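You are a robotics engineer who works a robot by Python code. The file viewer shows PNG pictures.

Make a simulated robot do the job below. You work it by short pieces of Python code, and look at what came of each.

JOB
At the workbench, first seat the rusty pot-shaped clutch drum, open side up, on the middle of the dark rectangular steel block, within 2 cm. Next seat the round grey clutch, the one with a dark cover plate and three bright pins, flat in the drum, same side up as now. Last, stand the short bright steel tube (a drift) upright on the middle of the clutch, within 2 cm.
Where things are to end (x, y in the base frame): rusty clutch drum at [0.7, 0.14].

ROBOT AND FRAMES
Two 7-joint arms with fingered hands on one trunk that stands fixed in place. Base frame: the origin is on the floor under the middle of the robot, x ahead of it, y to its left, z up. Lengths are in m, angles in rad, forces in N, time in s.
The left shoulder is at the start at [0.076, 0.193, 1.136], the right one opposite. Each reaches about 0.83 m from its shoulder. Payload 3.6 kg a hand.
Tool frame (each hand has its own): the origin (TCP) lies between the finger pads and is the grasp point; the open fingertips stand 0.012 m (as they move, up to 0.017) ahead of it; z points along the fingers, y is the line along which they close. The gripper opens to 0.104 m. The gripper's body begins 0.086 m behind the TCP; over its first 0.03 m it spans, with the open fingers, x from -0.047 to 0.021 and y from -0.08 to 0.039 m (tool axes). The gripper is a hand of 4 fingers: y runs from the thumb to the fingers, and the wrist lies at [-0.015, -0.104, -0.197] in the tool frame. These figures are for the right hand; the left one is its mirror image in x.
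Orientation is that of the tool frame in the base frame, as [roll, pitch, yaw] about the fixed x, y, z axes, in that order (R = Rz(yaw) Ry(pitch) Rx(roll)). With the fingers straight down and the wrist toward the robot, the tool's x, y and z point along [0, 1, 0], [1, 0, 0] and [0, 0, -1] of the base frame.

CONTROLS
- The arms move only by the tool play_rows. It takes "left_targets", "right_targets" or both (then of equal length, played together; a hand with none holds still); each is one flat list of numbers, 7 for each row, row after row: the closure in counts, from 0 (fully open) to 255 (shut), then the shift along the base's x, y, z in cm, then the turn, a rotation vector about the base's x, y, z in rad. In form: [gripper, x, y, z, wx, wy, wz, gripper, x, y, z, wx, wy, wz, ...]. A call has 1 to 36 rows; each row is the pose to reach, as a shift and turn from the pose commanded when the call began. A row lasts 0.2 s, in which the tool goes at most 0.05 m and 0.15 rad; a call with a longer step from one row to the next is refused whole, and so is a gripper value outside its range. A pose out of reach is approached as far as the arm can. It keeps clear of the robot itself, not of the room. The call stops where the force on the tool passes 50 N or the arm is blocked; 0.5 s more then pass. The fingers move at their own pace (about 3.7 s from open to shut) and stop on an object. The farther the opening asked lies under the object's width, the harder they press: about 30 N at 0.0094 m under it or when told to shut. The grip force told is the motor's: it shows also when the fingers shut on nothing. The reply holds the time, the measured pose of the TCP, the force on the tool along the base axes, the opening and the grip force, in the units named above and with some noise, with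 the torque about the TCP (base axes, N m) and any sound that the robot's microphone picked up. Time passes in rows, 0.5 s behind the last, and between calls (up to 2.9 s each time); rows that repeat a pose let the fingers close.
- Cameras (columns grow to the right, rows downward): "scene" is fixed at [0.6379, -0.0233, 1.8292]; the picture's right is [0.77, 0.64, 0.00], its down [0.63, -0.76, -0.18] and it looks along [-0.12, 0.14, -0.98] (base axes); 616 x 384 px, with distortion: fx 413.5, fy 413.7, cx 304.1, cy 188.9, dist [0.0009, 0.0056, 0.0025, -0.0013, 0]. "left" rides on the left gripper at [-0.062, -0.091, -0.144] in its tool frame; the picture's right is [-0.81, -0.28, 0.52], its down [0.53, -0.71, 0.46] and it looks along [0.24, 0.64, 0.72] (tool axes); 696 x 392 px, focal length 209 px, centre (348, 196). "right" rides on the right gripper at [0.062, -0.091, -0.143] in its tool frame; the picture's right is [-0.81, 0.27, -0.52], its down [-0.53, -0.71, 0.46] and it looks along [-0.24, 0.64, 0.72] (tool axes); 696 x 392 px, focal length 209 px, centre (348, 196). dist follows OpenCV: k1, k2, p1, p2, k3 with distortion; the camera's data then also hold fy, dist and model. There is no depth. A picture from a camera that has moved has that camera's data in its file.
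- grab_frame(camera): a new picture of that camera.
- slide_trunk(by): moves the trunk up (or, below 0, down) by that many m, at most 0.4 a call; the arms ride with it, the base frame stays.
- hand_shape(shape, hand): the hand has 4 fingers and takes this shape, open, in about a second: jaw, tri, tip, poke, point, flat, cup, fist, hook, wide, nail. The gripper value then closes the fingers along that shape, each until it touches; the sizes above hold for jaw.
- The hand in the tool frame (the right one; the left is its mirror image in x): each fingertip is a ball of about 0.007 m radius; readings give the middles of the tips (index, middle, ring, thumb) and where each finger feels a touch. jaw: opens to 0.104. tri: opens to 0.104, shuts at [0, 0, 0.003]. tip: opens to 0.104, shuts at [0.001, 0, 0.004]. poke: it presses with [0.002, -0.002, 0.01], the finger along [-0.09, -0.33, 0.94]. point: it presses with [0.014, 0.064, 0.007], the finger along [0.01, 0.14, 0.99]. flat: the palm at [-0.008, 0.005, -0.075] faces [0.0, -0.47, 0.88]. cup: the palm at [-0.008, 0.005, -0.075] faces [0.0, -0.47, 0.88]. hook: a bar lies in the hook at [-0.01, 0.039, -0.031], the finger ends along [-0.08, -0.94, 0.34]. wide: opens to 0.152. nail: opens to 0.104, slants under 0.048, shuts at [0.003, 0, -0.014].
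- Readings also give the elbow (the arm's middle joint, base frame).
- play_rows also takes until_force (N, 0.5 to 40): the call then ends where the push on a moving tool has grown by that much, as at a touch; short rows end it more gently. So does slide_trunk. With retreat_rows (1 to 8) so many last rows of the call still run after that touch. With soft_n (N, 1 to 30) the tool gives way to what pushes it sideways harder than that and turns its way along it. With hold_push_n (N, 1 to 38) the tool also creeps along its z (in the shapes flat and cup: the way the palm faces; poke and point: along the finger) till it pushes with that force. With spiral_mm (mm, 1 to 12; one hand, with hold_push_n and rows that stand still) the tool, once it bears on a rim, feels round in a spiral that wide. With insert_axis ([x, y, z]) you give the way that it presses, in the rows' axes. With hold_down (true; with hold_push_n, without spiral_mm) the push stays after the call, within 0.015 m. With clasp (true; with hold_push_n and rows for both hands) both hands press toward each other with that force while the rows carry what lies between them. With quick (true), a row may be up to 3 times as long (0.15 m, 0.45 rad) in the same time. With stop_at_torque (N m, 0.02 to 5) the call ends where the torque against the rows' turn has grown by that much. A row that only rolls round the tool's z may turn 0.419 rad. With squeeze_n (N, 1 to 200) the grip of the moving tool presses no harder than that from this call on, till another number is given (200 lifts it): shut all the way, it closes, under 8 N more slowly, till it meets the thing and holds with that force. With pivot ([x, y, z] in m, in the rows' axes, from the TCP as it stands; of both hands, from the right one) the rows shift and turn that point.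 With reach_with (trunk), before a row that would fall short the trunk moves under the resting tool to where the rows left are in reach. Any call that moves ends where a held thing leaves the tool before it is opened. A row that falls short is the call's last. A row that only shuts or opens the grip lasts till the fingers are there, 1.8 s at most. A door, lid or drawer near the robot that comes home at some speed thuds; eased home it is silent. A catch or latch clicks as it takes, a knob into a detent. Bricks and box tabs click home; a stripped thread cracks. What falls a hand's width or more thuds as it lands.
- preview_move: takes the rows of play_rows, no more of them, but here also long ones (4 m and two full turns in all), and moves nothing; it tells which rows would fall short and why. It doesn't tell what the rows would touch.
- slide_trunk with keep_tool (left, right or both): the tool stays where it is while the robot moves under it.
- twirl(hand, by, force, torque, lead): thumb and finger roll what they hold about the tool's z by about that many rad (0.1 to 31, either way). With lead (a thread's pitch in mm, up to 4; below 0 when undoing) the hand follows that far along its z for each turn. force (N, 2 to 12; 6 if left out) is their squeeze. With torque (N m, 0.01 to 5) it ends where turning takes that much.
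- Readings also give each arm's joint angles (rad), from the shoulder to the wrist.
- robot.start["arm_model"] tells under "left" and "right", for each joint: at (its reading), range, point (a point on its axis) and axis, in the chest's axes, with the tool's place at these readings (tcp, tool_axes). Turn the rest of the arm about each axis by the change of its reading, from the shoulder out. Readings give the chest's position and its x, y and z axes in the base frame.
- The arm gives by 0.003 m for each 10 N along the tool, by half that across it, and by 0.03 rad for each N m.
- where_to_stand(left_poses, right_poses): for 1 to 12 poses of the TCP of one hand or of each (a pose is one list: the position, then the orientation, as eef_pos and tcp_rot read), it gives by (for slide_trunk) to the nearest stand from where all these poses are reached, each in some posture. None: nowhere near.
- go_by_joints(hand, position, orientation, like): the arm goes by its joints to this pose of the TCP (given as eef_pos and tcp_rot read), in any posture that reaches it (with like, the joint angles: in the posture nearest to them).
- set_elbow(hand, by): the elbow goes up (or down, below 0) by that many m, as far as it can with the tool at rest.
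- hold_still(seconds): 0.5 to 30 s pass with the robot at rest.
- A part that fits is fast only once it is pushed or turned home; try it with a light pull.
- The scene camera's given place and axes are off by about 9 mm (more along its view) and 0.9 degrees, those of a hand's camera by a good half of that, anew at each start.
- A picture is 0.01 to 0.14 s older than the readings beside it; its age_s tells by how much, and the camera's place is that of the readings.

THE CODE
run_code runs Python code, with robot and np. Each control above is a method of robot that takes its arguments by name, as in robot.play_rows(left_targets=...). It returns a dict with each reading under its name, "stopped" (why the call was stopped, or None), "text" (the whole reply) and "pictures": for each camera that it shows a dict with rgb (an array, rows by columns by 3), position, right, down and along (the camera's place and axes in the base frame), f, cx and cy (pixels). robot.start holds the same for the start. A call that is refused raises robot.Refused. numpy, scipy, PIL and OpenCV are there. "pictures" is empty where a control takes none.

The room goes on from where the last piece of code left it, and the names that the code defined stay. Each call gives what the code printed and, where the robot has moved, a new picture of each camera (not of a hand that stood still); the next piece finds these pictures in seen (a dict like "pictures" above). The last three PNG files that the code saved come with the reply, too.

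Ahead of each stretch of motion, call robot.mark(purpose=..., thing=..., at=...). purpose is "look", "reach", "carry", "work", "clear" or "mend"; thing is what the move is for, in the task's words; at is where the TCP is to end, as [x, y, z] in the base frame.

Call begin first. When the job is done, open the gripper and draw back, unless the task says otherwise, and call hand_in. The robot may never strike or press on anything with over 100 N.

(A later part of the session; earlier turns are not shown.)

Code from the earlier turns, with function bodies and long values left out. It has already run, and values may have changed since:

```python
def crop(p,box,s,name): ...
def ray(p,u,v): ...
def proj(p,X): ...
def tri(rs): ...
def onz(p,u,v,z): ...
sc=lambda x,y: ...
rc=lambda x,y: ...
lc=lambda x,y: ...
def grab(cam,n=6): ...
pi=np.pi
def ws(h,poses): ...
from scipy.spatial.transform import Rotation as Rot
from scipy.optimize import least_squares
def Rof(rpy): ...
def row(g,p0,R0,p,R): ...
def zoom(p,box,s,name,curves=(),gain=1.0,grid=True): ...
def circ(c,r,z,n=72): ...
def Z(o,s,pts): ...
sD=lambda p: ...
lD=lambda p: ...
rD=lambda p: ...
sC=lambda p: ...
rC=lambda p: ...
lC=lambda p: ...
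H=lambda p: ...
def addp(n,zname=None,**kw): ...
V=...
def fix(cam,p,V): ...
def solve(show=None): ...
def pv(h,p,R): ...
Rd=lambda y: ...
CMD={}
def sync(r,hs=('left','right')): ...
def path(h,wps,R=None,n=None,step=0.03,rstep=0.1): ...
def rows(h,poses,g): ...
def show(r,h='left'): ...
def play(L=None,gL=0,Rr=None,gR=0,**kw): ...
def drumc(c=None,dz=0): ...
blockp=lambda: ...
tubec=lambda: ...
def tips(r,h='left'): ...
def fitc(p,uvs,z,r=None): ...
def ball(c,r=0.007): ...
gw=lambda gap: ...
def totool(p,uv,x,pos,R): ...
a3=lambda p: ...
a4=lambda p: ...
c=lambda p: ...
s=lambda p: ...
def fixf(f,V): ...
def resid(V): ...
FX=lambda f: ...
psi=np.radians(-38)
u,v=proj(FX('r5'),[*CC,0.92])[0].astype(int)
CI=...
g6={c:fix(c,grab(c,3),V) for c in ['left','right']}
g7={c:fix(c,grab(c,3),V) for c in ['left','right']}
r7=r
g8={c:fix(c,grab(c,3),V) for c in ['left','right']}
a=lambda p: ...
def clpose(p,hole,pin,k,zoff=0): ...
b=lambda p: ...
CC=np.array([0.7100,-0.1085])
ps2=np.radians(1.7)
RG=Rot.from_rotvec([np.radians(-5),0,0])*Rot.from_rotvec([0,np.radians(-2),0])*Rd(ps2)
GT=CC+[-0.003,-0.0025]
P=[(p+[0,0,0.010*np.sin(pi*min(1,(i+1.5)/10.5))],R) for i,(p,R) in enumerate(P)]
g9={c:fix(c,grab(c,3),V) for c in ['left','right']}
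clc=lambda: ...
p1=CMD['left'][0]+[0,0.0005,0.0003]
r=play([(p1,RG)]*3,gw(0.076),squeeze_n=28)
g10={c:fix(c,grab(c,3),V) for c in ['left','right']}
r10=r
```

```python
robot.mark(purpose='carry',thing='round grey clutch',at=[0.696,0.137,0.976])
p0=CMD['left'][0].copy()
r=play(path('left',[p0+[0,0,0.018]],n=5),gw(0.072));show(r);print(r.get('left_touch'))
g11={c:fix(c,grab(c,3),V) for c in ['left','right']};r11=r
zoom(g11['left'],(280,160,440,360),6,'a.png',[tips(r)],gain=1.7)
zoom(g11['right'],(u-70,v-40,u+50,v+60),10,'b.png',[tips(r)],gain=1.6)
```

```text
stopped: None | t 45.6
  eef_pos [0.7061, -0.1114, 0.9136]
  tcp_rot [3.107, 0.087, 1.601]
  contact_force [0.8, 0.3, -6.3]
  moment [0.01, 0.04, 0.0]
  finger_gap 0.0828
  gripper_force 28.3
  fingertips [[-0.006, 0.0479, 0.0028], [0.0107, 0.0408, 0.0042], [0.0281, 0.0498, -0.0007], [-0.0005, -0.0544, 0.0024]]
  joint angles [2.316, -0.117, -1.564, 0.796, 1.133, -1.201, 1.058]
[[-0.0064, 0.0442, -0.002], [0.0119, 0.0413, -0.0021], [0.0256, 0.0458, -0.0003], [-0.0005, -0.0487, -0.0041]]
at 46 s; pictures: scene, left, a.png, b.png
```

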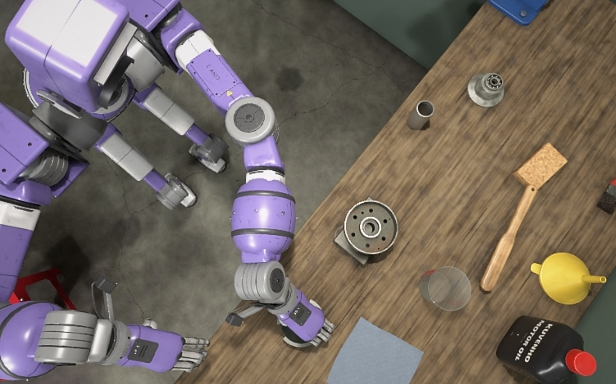

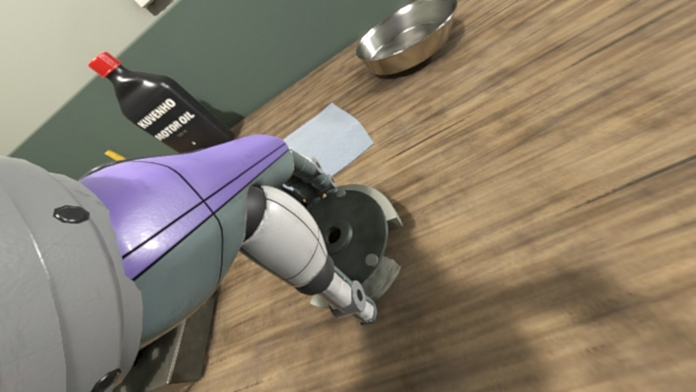

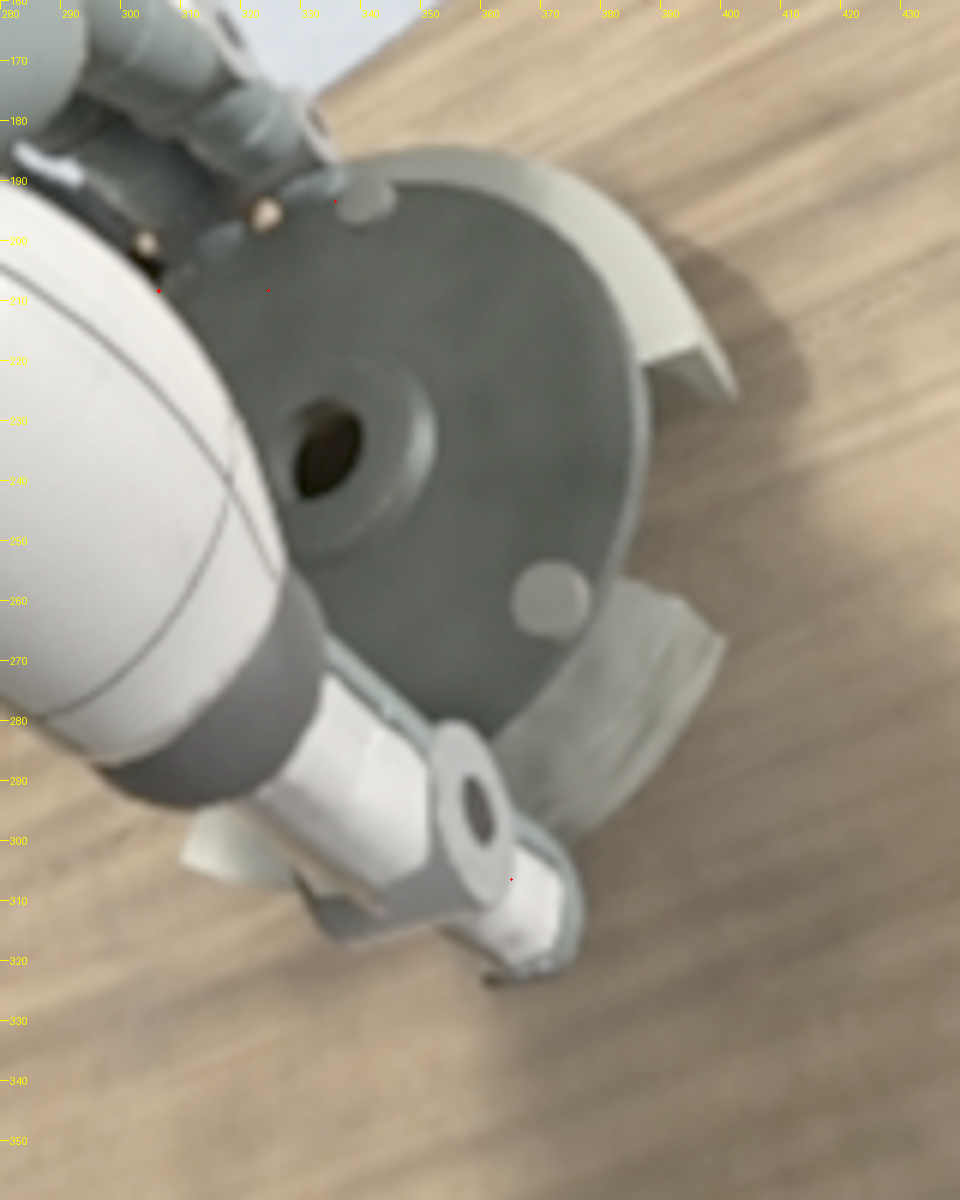

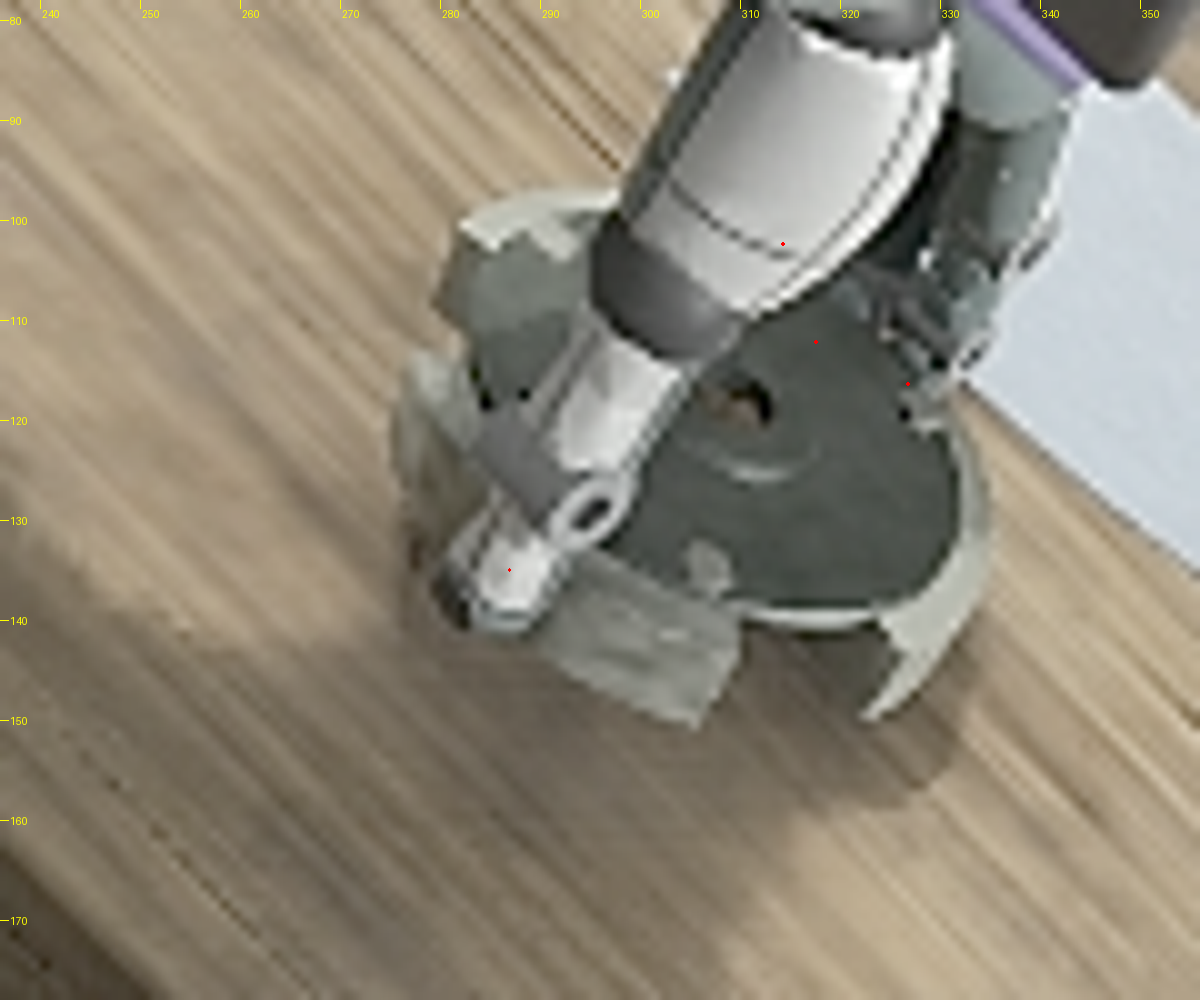

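```python
a=lambda p:Z((280,160),6,p)
zs,zp,zh,zpl=[V[k]-V['zt'] for k in ['zs','zp','ch_z','zpl']]
pol=lambda r,t,z:[r*np.cos(np.radians(t)),r*np.sin(np.radians(t)),z]
# clutch frame: origin at bottom centre, gap centre at angle 0
MP=np.array([[0,0,zh],pol(.039,-147,zp),pol(.039,-27,zp),pol(.0517,-102,zs),pol(.0517,-102,0),pol(.0517,-138,zs),pol(.0517,-138,0),pol(.0517,138,zs)])
def clfit(p,uv,c0,R0,sr=0.02,sz=0.0015):
    def f(x):
        R=Rot.from_rotvec(x[3:])*R0
        return np.r_[((proj(p,x[:3]+R.apply(MP))-np.array(uv))/0.5).ravel(),x[3:5]/sr,(x[2]-c0[2])/sz]
    s=least_squares(f,np.r_[c0,0,0,0]);return s.x[:3],Rot.from_rotvec(s.x[3:])*R0,np.abs(s.fun).max()
uv10=a([(318,447),(548,597),(368,200),(701,344),(738,398),(684,598),(724,643),(172,858)])
uv11=a([(319,448),(550,599),(366,201),(703,344),(741,399),(687,600),(728,641),(178,860)])
uv9=a([(306,416),(525,564),(363,177),(685,318),(720,378),(656,569),(702,617),(160,815)])
c10,R10,e=clfit(g10['left'],uv10,[0.706,-0.108,V['zt']],Rot.identity());print(c10,np.degrees(R10.as_rotvec()),e)
c11,R11,e=clfit(g11['left'],uv11,[0.706,-0.108,V['zt']+0.018],Rot.identity());print(c11,np.degrees(R11.as_rotvec()),e)
print('offset from TCP',c10-r10['left_eef_pos'],c11-r11['left_eef_pos'])
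print('tips in clutch frame',R11.inv().apply(tips(r11)-c11))
zoom(FX('r5'),(140,0,270,75),10,'a.png',[circ((V['fx'],V['fy']),0.02,V['zb'],24),circ((V['fx'],V['fy']),0.03,V['zb'],24)],gain=2.4)
zoom(FX('s5'),(325,190,415,275),11,'b.png',[circ((V['fx'],V['fy']),V['rrim'],V['zrim2'])],gain=1.3)
```

```text
[ 0.7075 -0.1074  0.8819] [ 0.2727 -0.0071  3.0649] 0.9589520053710885
[ 0.7063 -0.1083  0.8998] [-0.132  -0.7907  3.2636] 0.9477772590030327
offset from TCP [ 0.0008  0.0023 -0.0137] [ 0.0002  0.0031 -0.0138]
tips in clutch frame [[ 0.0476 -0.0105  0.0125]
 [ 0.041   0.0062  0.0095]
 [ 0.0503  0.0238  0.0131]
 [-0.0545 -0.0025  0.0103]]
at 46 s; pictures: a.png, b.png
```

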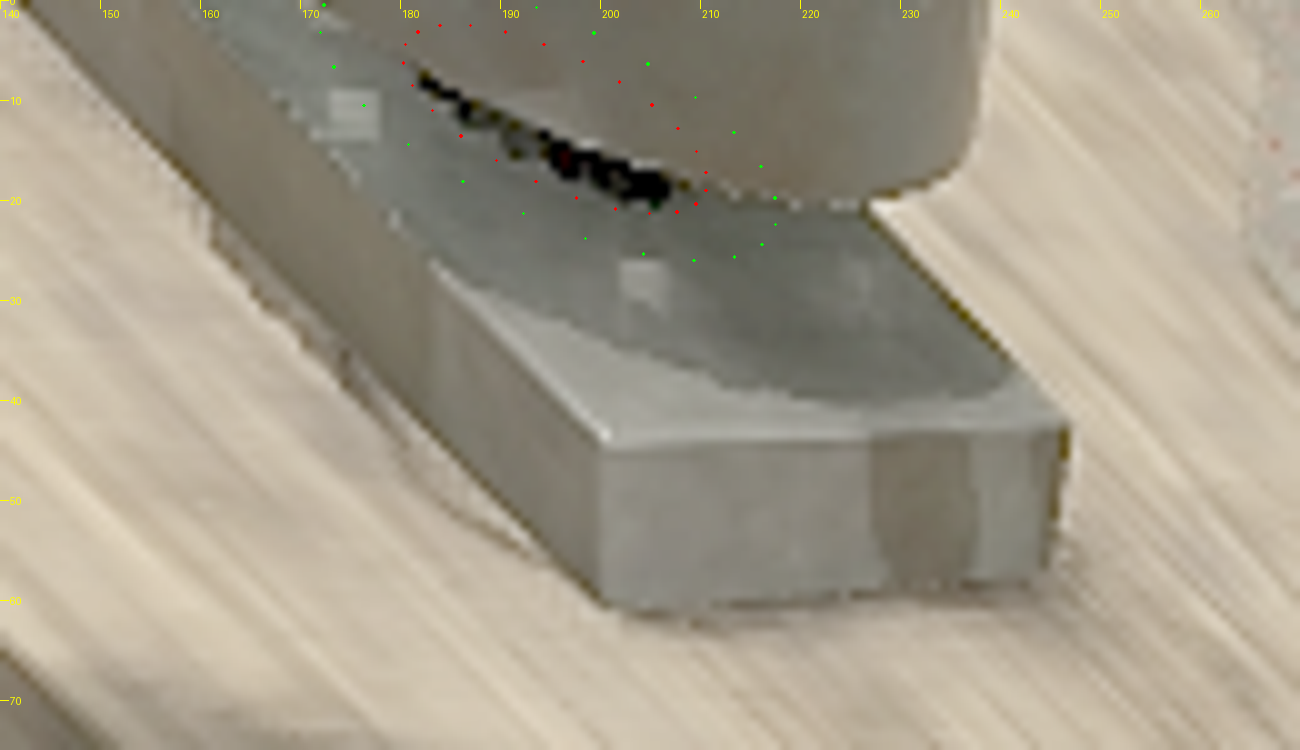

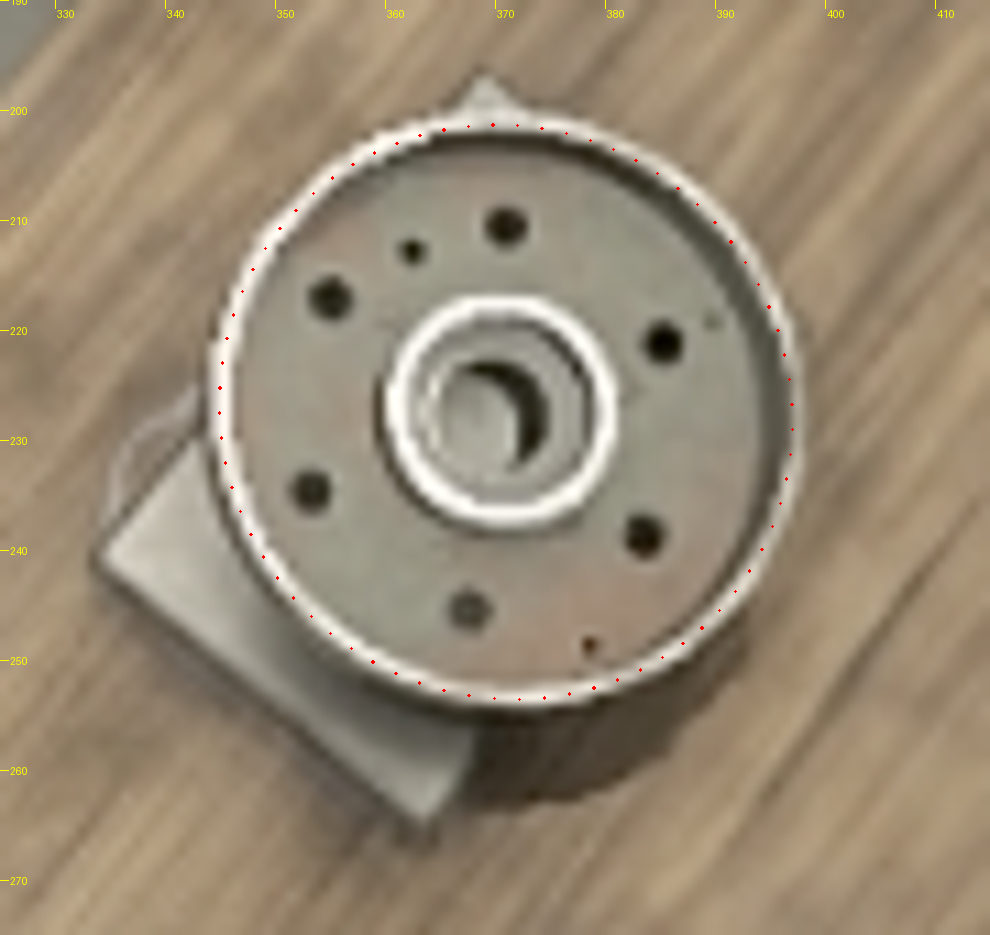

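```python
Rt11=Rof(r11['left_tcp_rot']);c_t=Rt11.inv().apply(c11-r11['left_eef_pos']);R_t=Rt11.inv()*R11
RI=Rot.from_rotvec([0,np.radians(2.0),0])*RG
DC=np.array([V['fx'],V['fy']])
for f,cc,rr_,z,ps in CI:
    if cc=='f' and rr_=='rrim': print(f,fitc(FX(f),ps,V['zrim2']))
TI=np.array([*DC,V['zrim2']])-RI.apply(c_t);print(TI)
robot.mark(purpose='carry',thing='round grey clutch',at=list(TI+[0,0,-0.004]))
r=play(path('left',[[0.704,-0.085,0.965],[0.70,0.0,1.003],[0.696,0.10,1.003],TI+[0,0,0.009]],RI,step=0.025),gw(0.072));show(r);print(r.get('left_touch'))
g12={c:fix(c,grab(c,4),V) for c in ['left','scene']};r12=r
def clnow(r):
    Rt=Rof(r['left_tcp_rot']);return np.array(r['left_eef_pos'])+Rt.apply(c_t),Rt*R_t
def clcurves(r):
    c,R=clnow(r);return [c+R.apply(circ((0,0),0.0517,z)) for z in (0,zs)]
zoom(g12['left'],(285,165,435,335),7,'a.png',[circ(DC,V['rin'],V['zrim2'])]+clcurves(r),gain=1.7)
zoom(g12['scene'],(325,190,415,275),11,'b.png',[circ(DC,V['rin'],V['zrim2'])]+clcurves(r),gain=1.5)
```

```text
l4 (array([0.6959, 0.1397, 0.0556]), np.float64(0.0005926783881423647))
r4 (array([0.6962, 0.1401, 0.0556]), np.float64(0.000699953415368583))
s4 (array([0.6956, 0.1387, 0.0555]), np.float64(0.00031321007094732567))
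[0.6963 0.1364 0.9784]
stopped: None | t 49.4
  eef_pos [0.6964, 0.1359, 0.9865]
  tcp_rot [3.138, 0.085, 1.6]
  contact_force [0.8, -0.3, -5.7]
  moment [-0.02, -0.04, -0.05]
  finger_gap 0.0828
  gripper_force 27.4
  fingertips [[-0.006, 0.0479, 0.0028], [0.0107, 0.0408, 0.0042], [0.0273, 0.0498, 0.0011], [-0.0004, -0.0553, 0.0029]]
  joint angles [2.428, 0.546, -1.485, 1.265, 1.302, -1.304, 0.805]
[[-0.0056, 0.0456, -0.0013], [0.013, 0.0395, -0.0015], [0.0252, 0.046, 0.0011], [0.0002, -0.0487, -0.0038]]
at 49 s; pictures: scene, left, a.png, b.png
```

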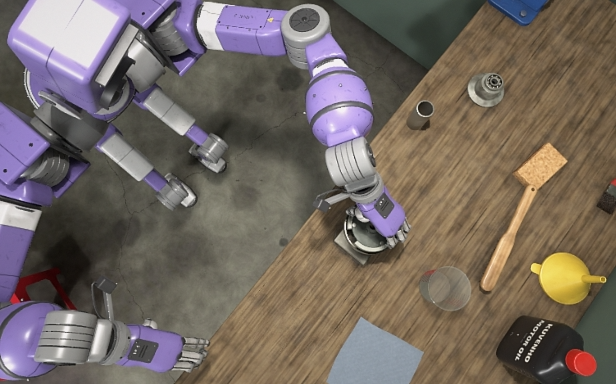

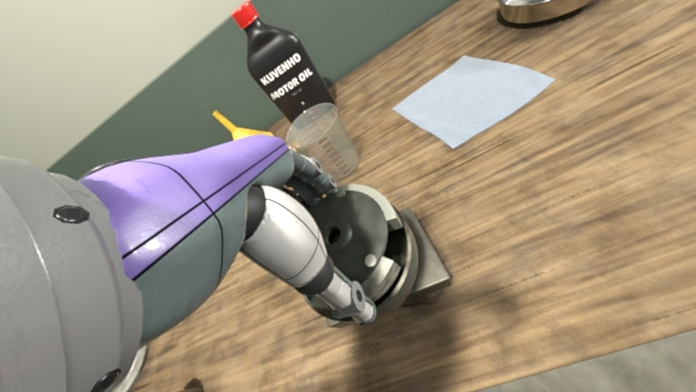

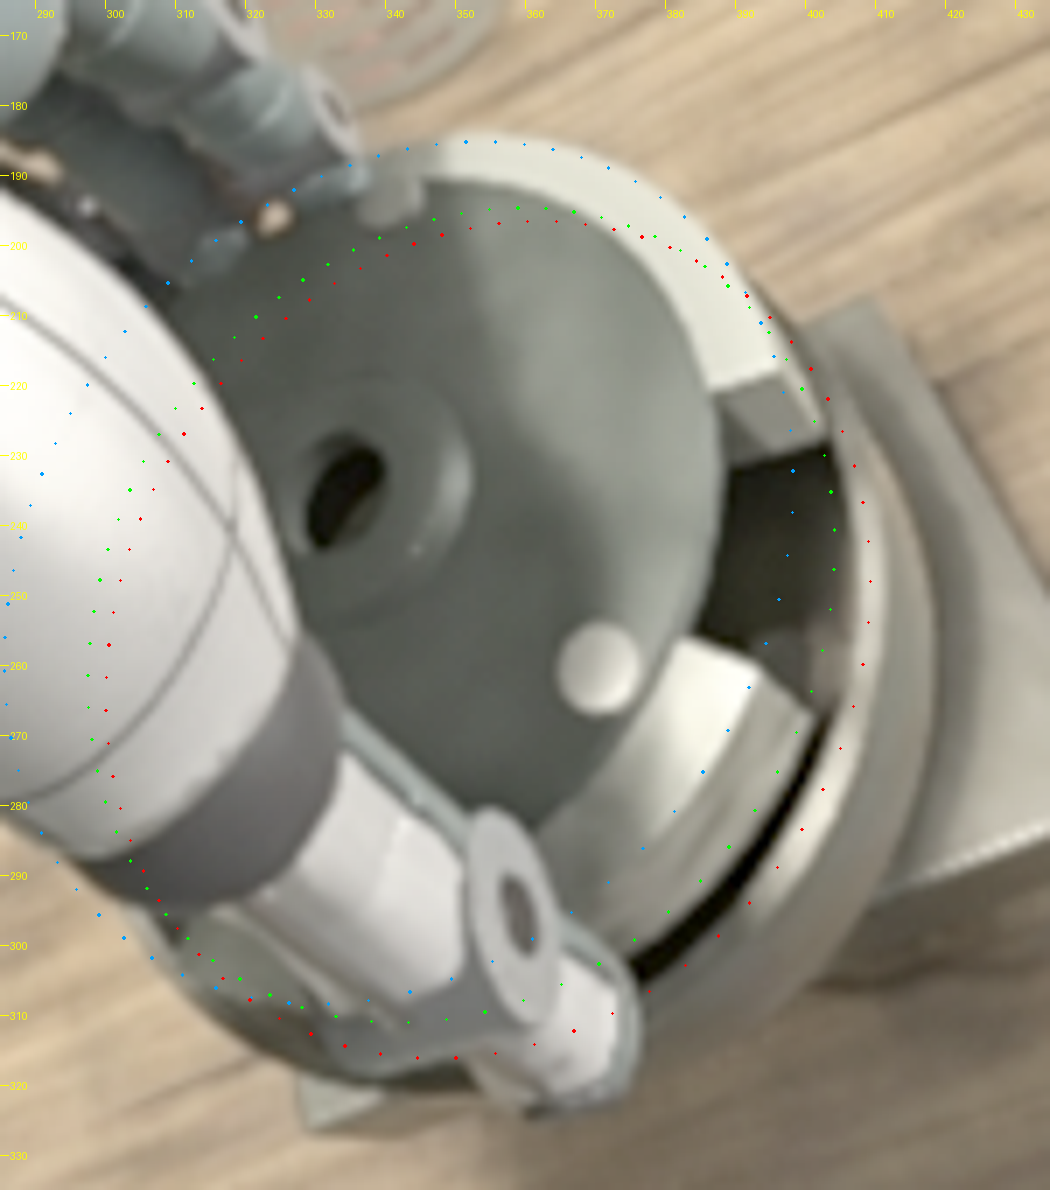

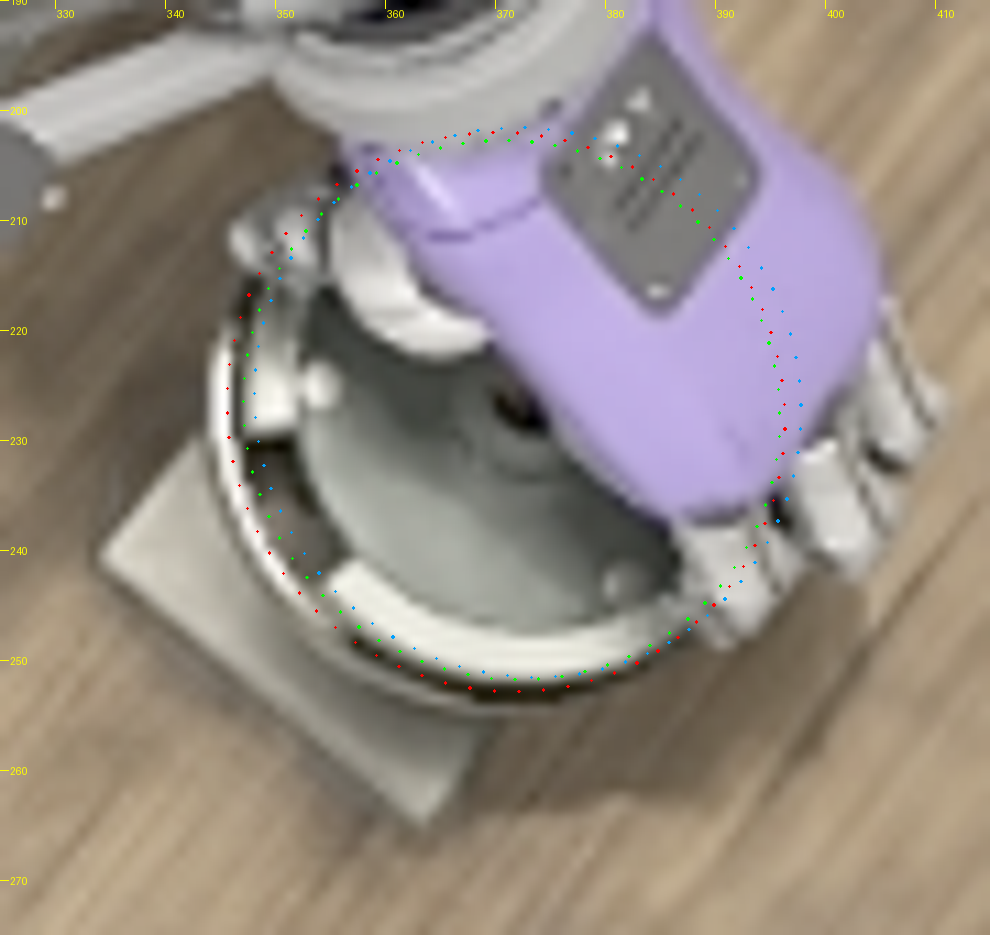

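```python
a=lambda p:Z((285,165),7,p); s=lambda p:Z((325,190),11,p)
uv12=a([(336,490),(599,668),(390,203),(784,365),(830,434),(762,668),(814,714)])+[uv11[-1]]
c12,R12,e=clfit(g12['left'],uv12,*clnow(r),sr=0.008,sz=0.0005);print('clutch',c12,np.degrees(R12.as_rotvec()),e,'pred',clnow(r)[0])
inner=a([(833,445),(849,530),(852,620),(835,720),(790,830),(725,915),(645,982),(168,935),(215,1005),(290,1058)])
for z in [-0.002,0,0.002]:
    print(z,fitc(g12['left'],inner,V['zrim2']+z),fitc(g12['left'],inner,V['zrim2']+z,V['rin']))
print('wall bottom',fitc(g12['left'],a([(880,445),(925,545),(937,650),(918,790),(875,890),(810,985),(720,1055),(450,1092)]),V['zwb2'],V['rout']))
print('block C, A',onz(g12['left'],*a([(871,293)])[0],V['zb']),(V['C_x'],V['C_y']),onz(g12['left'],*a([(305,1137)])[0],V['zb']),(V['A_x'],V['A_y']))
print('scene clutch',fitc(g12['scene'],s([(250,430),(252,370),(324,580),(400,645),(520,680),(620,660)]),c12[2]+zs,0.0517))
print('scene pins',onz(g12['scene'],*s([(317,386)])[0],c12[2]+zp+0.001)-(c12+R12.apply(MP[1])),onz(g12['scene'],*s([(620,582)])[0],c12[2]+zp-0.001)-(c12+R12.apply(MP[2])))
print('scene drum',fitc(FX('s5'),s([(220,400),(490,122),(790,420),(520,698),(300,605),(300,208),(705,200)]),V['zrim2']))
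```

```text
clutch [0.6957 0.1381 0.9731] [-0.3789  1.0755  2.9456] 1.3719198172434517 pred [0.6962 0.139  0.9727]
-0.002 (array([0.6975, 0.1429, 0.0554]), np.float64(0.001310709685651161)) (array([0.6958, 0.1425]), np.float64(0.0014088602484299967))
0 (array([0.6965, 0.1421, 0.0548]), np.float64(0.0012951635469705819)) (array([0.6956, 0.142 ]), np.float64(0.0013400065005529718))
0.002 (array([0.6954, 0.1414, 0.0541]), np.float64(0.001279617408345396)) (array([0.6954, 0.1414]), np.float64(0.0012787869245228026))
wall bottom (array([0.6961, 0.14  ]), np.float64(0.0003170417685154775))
block C, A [0.7388 0.0727 0.9097] (np.float64(0.7383741772675579), np.float64(0.07215213215640276)) [0.6528 0.2042 0.9097] (np.float64(0.6536623172702004), np.float64(0.20241244194911018))
scene clutch (array([0.6958, 0.1384]), np.float64(0.0005431272983320648))
scene pins [-0.0008 -0.0006  0.0003] [-0.0018 -0.0004 -0.0004]
scene drum (array([0.6959, 0.1401, 0.0558]), np.float64(0.0010405638313400606))
at 49 s; pictures: none, as the robot has not moved
```

```python
p0=CMD['left'][0].copy()
robot.mark(purpose='carry',thing='round grey clutch',at=list(p0+[0,0.0023,-0.0135]))
P=[(p0+[0,dy,-dz],RI) for dy,dz in zip([0.0012,0.002]+[0.0023]*20,[0.0015,0.003,0.0045,0.006,0.007,0.008,0.009,0.010,0.011,0.012,0.013,0.0135])]
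r=play(P,gw(0.072),until_force=2);show(r);print(r.get('left_touch'));CMD['left'][1]=RI
g13={c:fix(c,grab(c,4),V) for c in ['left','scene']};r13=r
DC=np.array([0.696,0.1402])
zoom(g13['left'],(285,165,435,335),7,'a.png',[circ(DC,V['rrim'],V['zrim2'])]+clcurves(r),gain=1.7)
zoom(g13['scene'],(325,190,415,275),11,'b.png',[circ(DC,V['rrim'],V['zrim2'])]+clcurves(r),gain=1.5)
print(clnow(r)[0],tips(r))
```

```text
stopped: None | t 52.2
  eef_pos [0.6955, 0.1381, 0.9745]
  tcp_rot [3.137, 0.084, 1.602]
  contact_force [-0.4, -0.5, -4.4]
  moment [0.05, -0.08, 0.0]
  finger_gap 0.0877
  gripper_force 27.7
  fingertips [[-0.0057, 0.0465, 0.0028], [0.0107, 0.0411, 0.0031], [0.0279, 0.0485, -0.0005], [-0.0003, -0.0563, 0.0031]]
  joint angles [2.407, 0.565, -1.487, 1.295, 1.285, -1.288, 0.82]
[[-0.0058, 0.0443, -0.0024], [0.0126, 0.039, -0.0002], [0.026, 0.0469, 0.0017], [-0.0002, -0.0486, -0.0039]]
[0.6953 0.1412 0.9607] [[0.7422 0.1337 0.9724]
 [0.7363 0.1498 0.9707]
 [0.7431 0.1675 0.9729]
 [0.6393 0.1358 0.9712]]
at 52 s; pictures: scene, left, a.png, b.png
```

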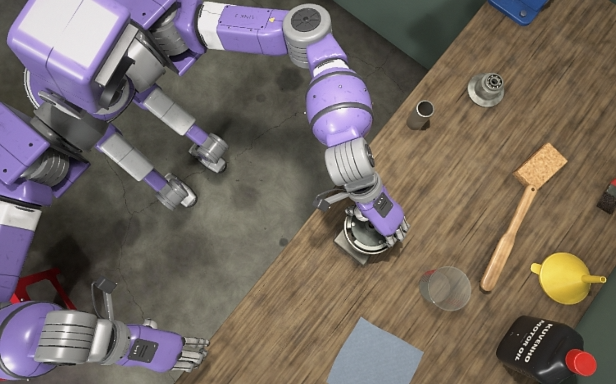

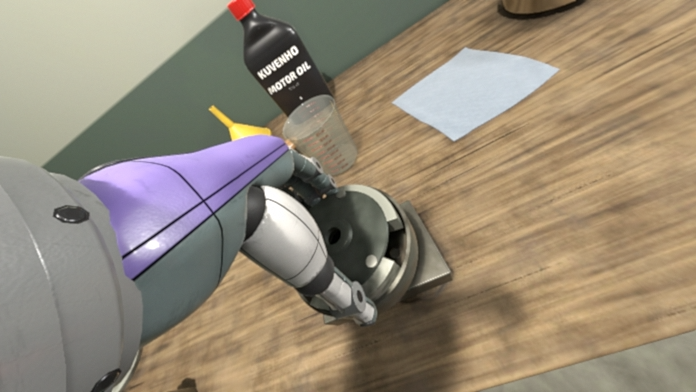

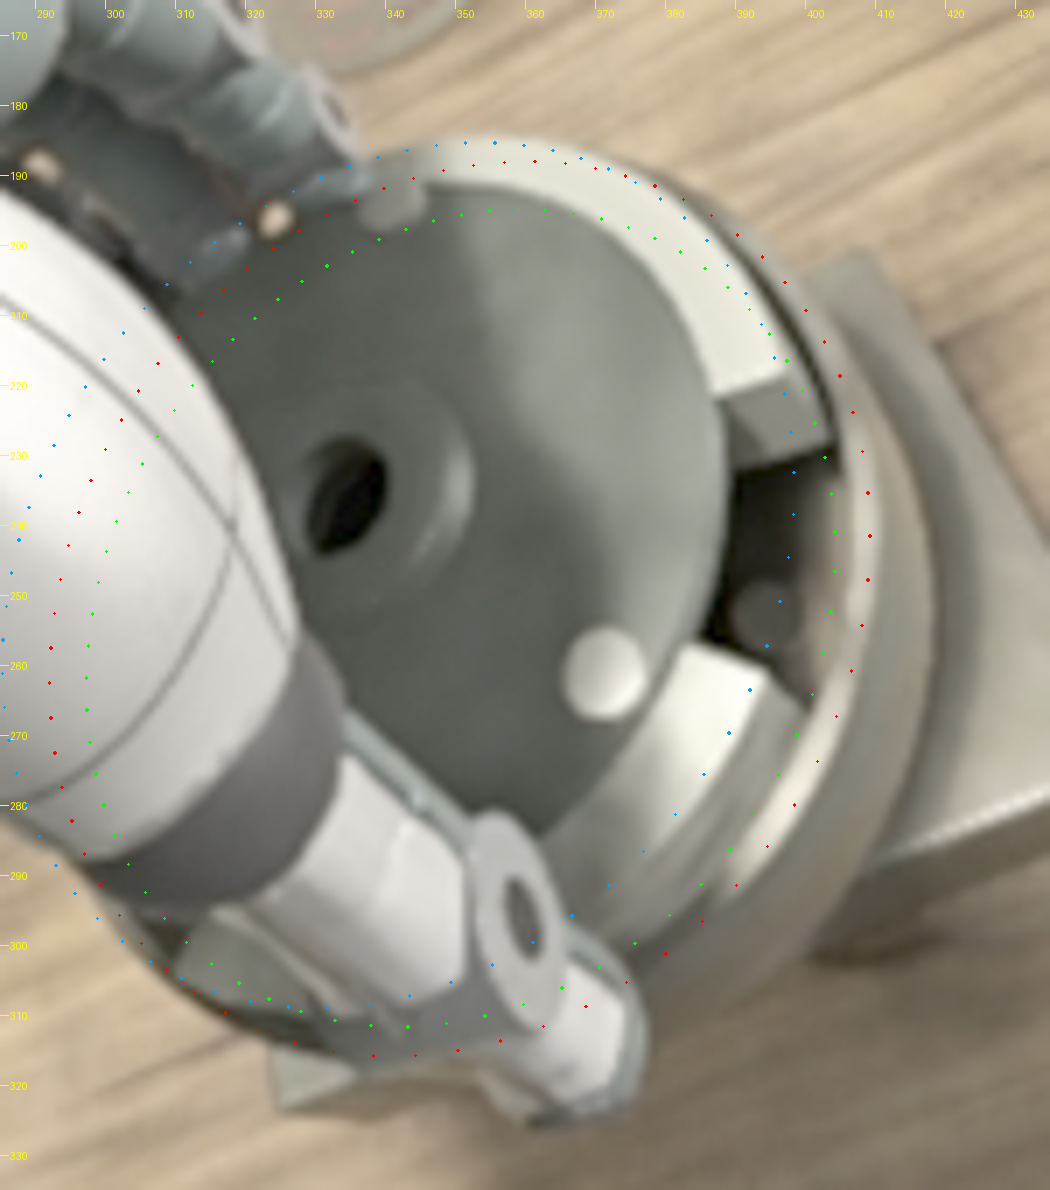

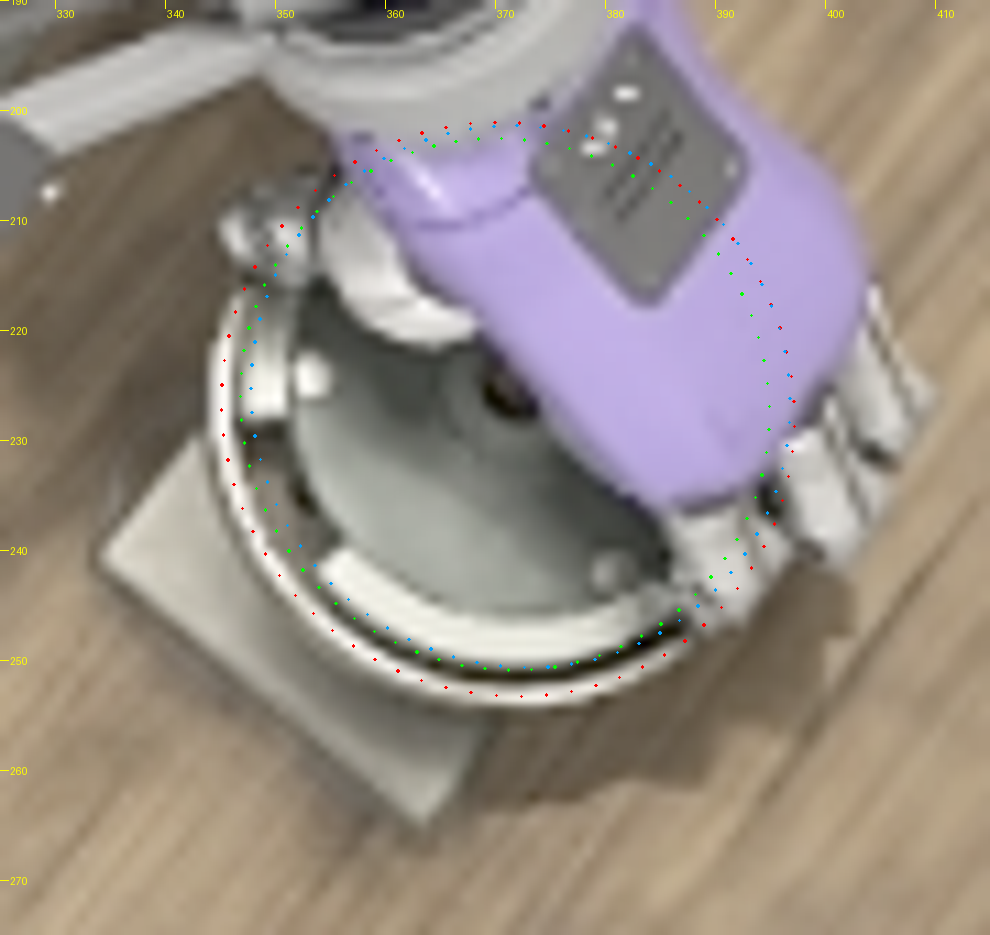

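```python
robot.mark(purpose='clear',thing='round grey clutch',at=list(CMD['left'][0]))
r=play([tuple(CMD['left'])]*2,gw(0.106));show(r);print(r.get('left_touch'));print([l for l in r['text'].split('\n') if 'sound' in l or 'hear' in l])
g14={c:fix(c,grab(c,4),V) for c in ['left','scene']};r14=r
zoom(g14['left'],(285,165,435,335),7,'a.png',[circ(DC,V['rrim'],V['zrim2']),circ(DC,0.0517,V['zf2']+zs)],gain=1.7)
zoom(g14['scene'],(325,190,415,275),11,'b.png',[circ(DC,V['rrim'],V['zrim2'])],gain=1.5)
```

```text
stopped: None | t 53.9
  eef_pos [0.6951, 0.1378, 0.9739]
  tcp_rot [3.138, 0.084, 1.604]
  contact_force [0.7, 0.2, 0.3]
  moment [-0.02, 0.0, 0.02]
  finger_gap 0.1064
  gripper_force 0.1
  fingertips [[-0.0059, 0.0598, 0.0019], [0.0107, 0.0648, 0.0016], [0.0268, 0.0605, -0.0009], [-0.0003, -0.0616, 0.0007]]
  joint angles [2.405, 0.567, -1.485, 1.297, 1.283, -1.29, 0.822]
None
[]
at 54 s; pictures: scene, left, a.png, b.png
```

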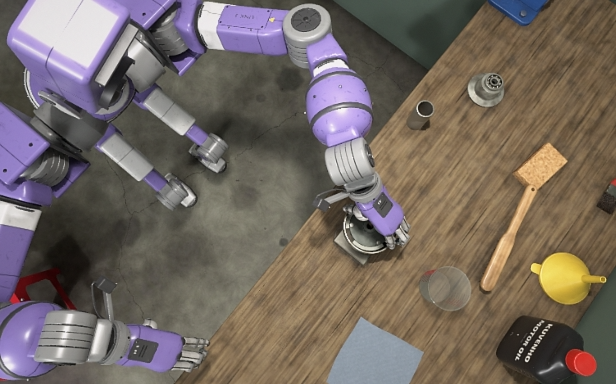

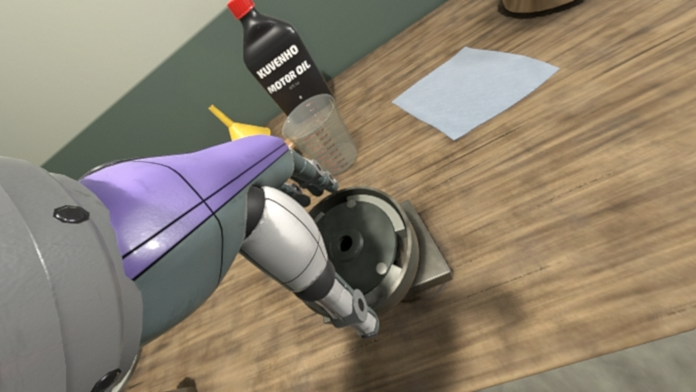

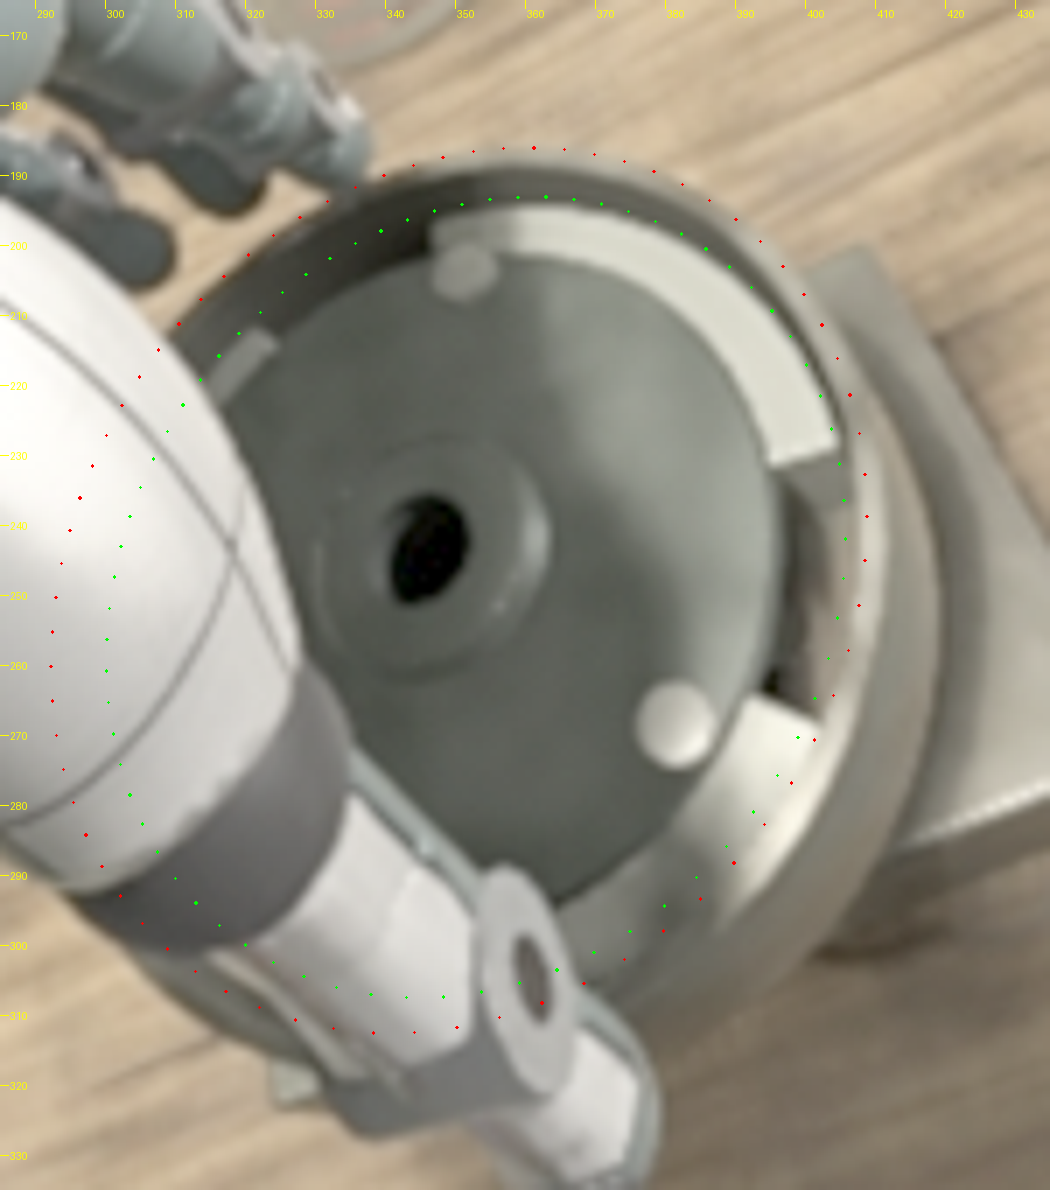

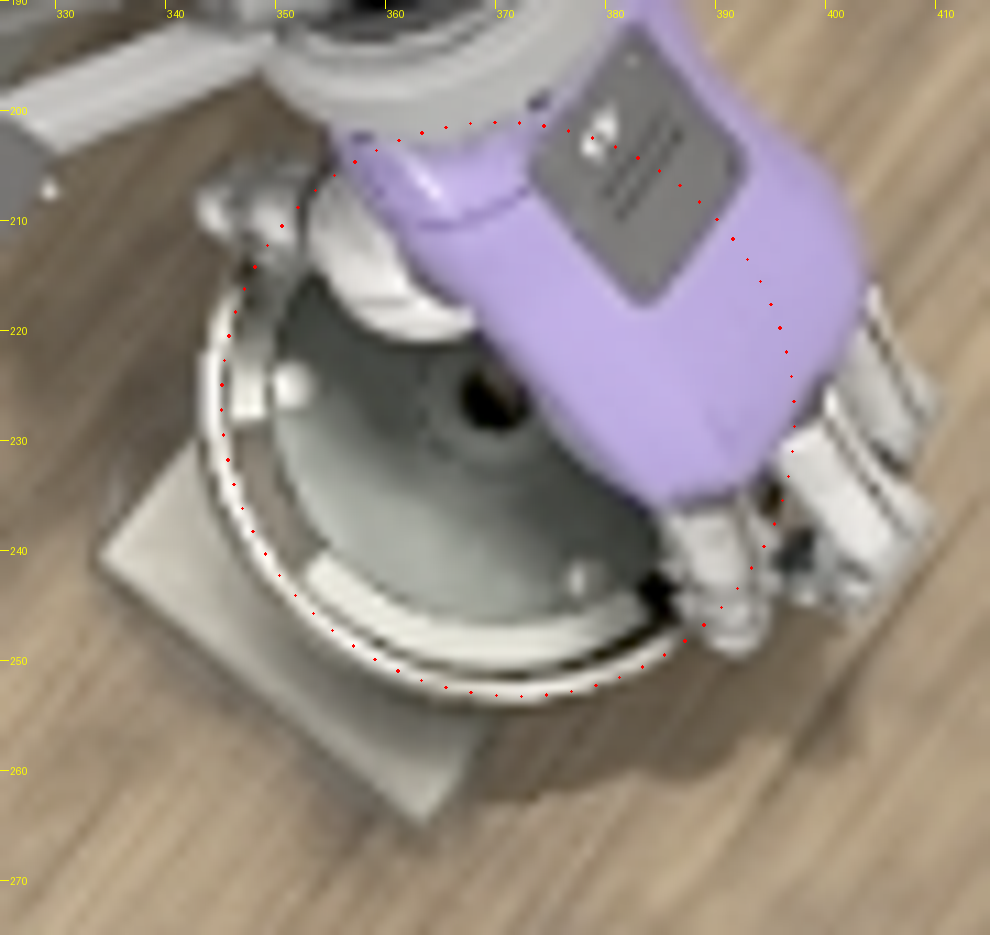

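```python
a=lambda p:Z((285,165),7,p)
MP0=MP.copy()
MP=np.array([[0,0,zh],pol(.039,-147,zp),pol(.039,-27,zp),pol(.0517,-102,zs),pol(.0517,-18,zs),pol(.0517,18,zs)])
c14,R14,e=clfit(g14['left'],a([(422,549),(675,724),(464,271),(839,445),(428,226),(254,327)]),[*DC,V['zf2']],Rot.identity(),sr=0.1,sz=0.01);print(c14,np.degrees(R14.as_rotvec()),e,V['zf2'])
print('boss base',fitc(FX('l4'),a4([(456,425),(878,415),(660,530),(520,505),(820,487)]),V['zpl']),'top',fitc(FX('l4'),a4([(478,420),(860,405),(650,510),(560,492),(740,316)]),V['ch_z']))
print('tube inner',fitc(FX('l2'),Z((230,180),6,[(200,846),(265,950),(228,1090),(148,1153),(85,1020),(120,905)]),V['ztt']))
TC=np.array([V['tx'],V['ty']])
robot.mark(purpose='reach',thing='steel tube (drift)',at=[TC[0]-0.001,TC[1]-0.002,0.958])
p0=CMD['left'][0].copy()
P=path('left',[p0+[0,0,0.018],[0.685,0.18,1.012],[0.645,0.36,1.015],[TC[0]-0.001,TC[1]-0.002,0.995]],Rd(0),step=0.035)
r=play(P,[gw(0.106) if p[2]<0.99 else gw(0.062) for p,_ in P]);show(r)
g15={c:fix(c,grab(c,4),V) for c in ['left','scene']};r15=r
zoom(g15['left'],(290,170,420,310),7,'a.png',tubec()+[tips(r)],gain=1.5)
zoom(g15['scene'],(325,190,415,275),11,'b.png',[circ(DC,V['rrim'],V['zrim2'])],gain=1.2)
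```

```text
[0.6932 0.1406 0.9412] [ 0.3201 -1.0494  2.8173] 1.8925621699668227 0.9406455737973013
boss base (array([ 0.7022, -0.1072,  0.0158]), np.float64(0.00017744900144516657)) top (array([ 0.7018, -0.1065,  0.0141]), np.float64(0.00028709438778633765))
tube inner (array([0.6295, 0.4291, 0.0173]), np.float64(0.00025041894703572987))
stopped: None | t 57.1
  eef_pos [0.6271, 0.4246, 0.9939]
  tcp_rot [3.139, 0.001, 1.573]
  contact_force [0.4, -0.4, 0.3]
  moment [0.02, 0.0, 0.0]
  finger_gap 0.0634
  gripper_force 0.0
  fingertips [[-0.0055, 0.0382, 0.0034], [0.0113, 0.0381, 0.004], [0.0266, 0.039, 0.0001], [0.0004, -0.0385, 0.0029]]
  joint angles [2.403, 1.096, -1.372, 1.264, 1.438, -1.326, 0.168]
at 57 s; pictures: scene, left, a.png, b.png
```

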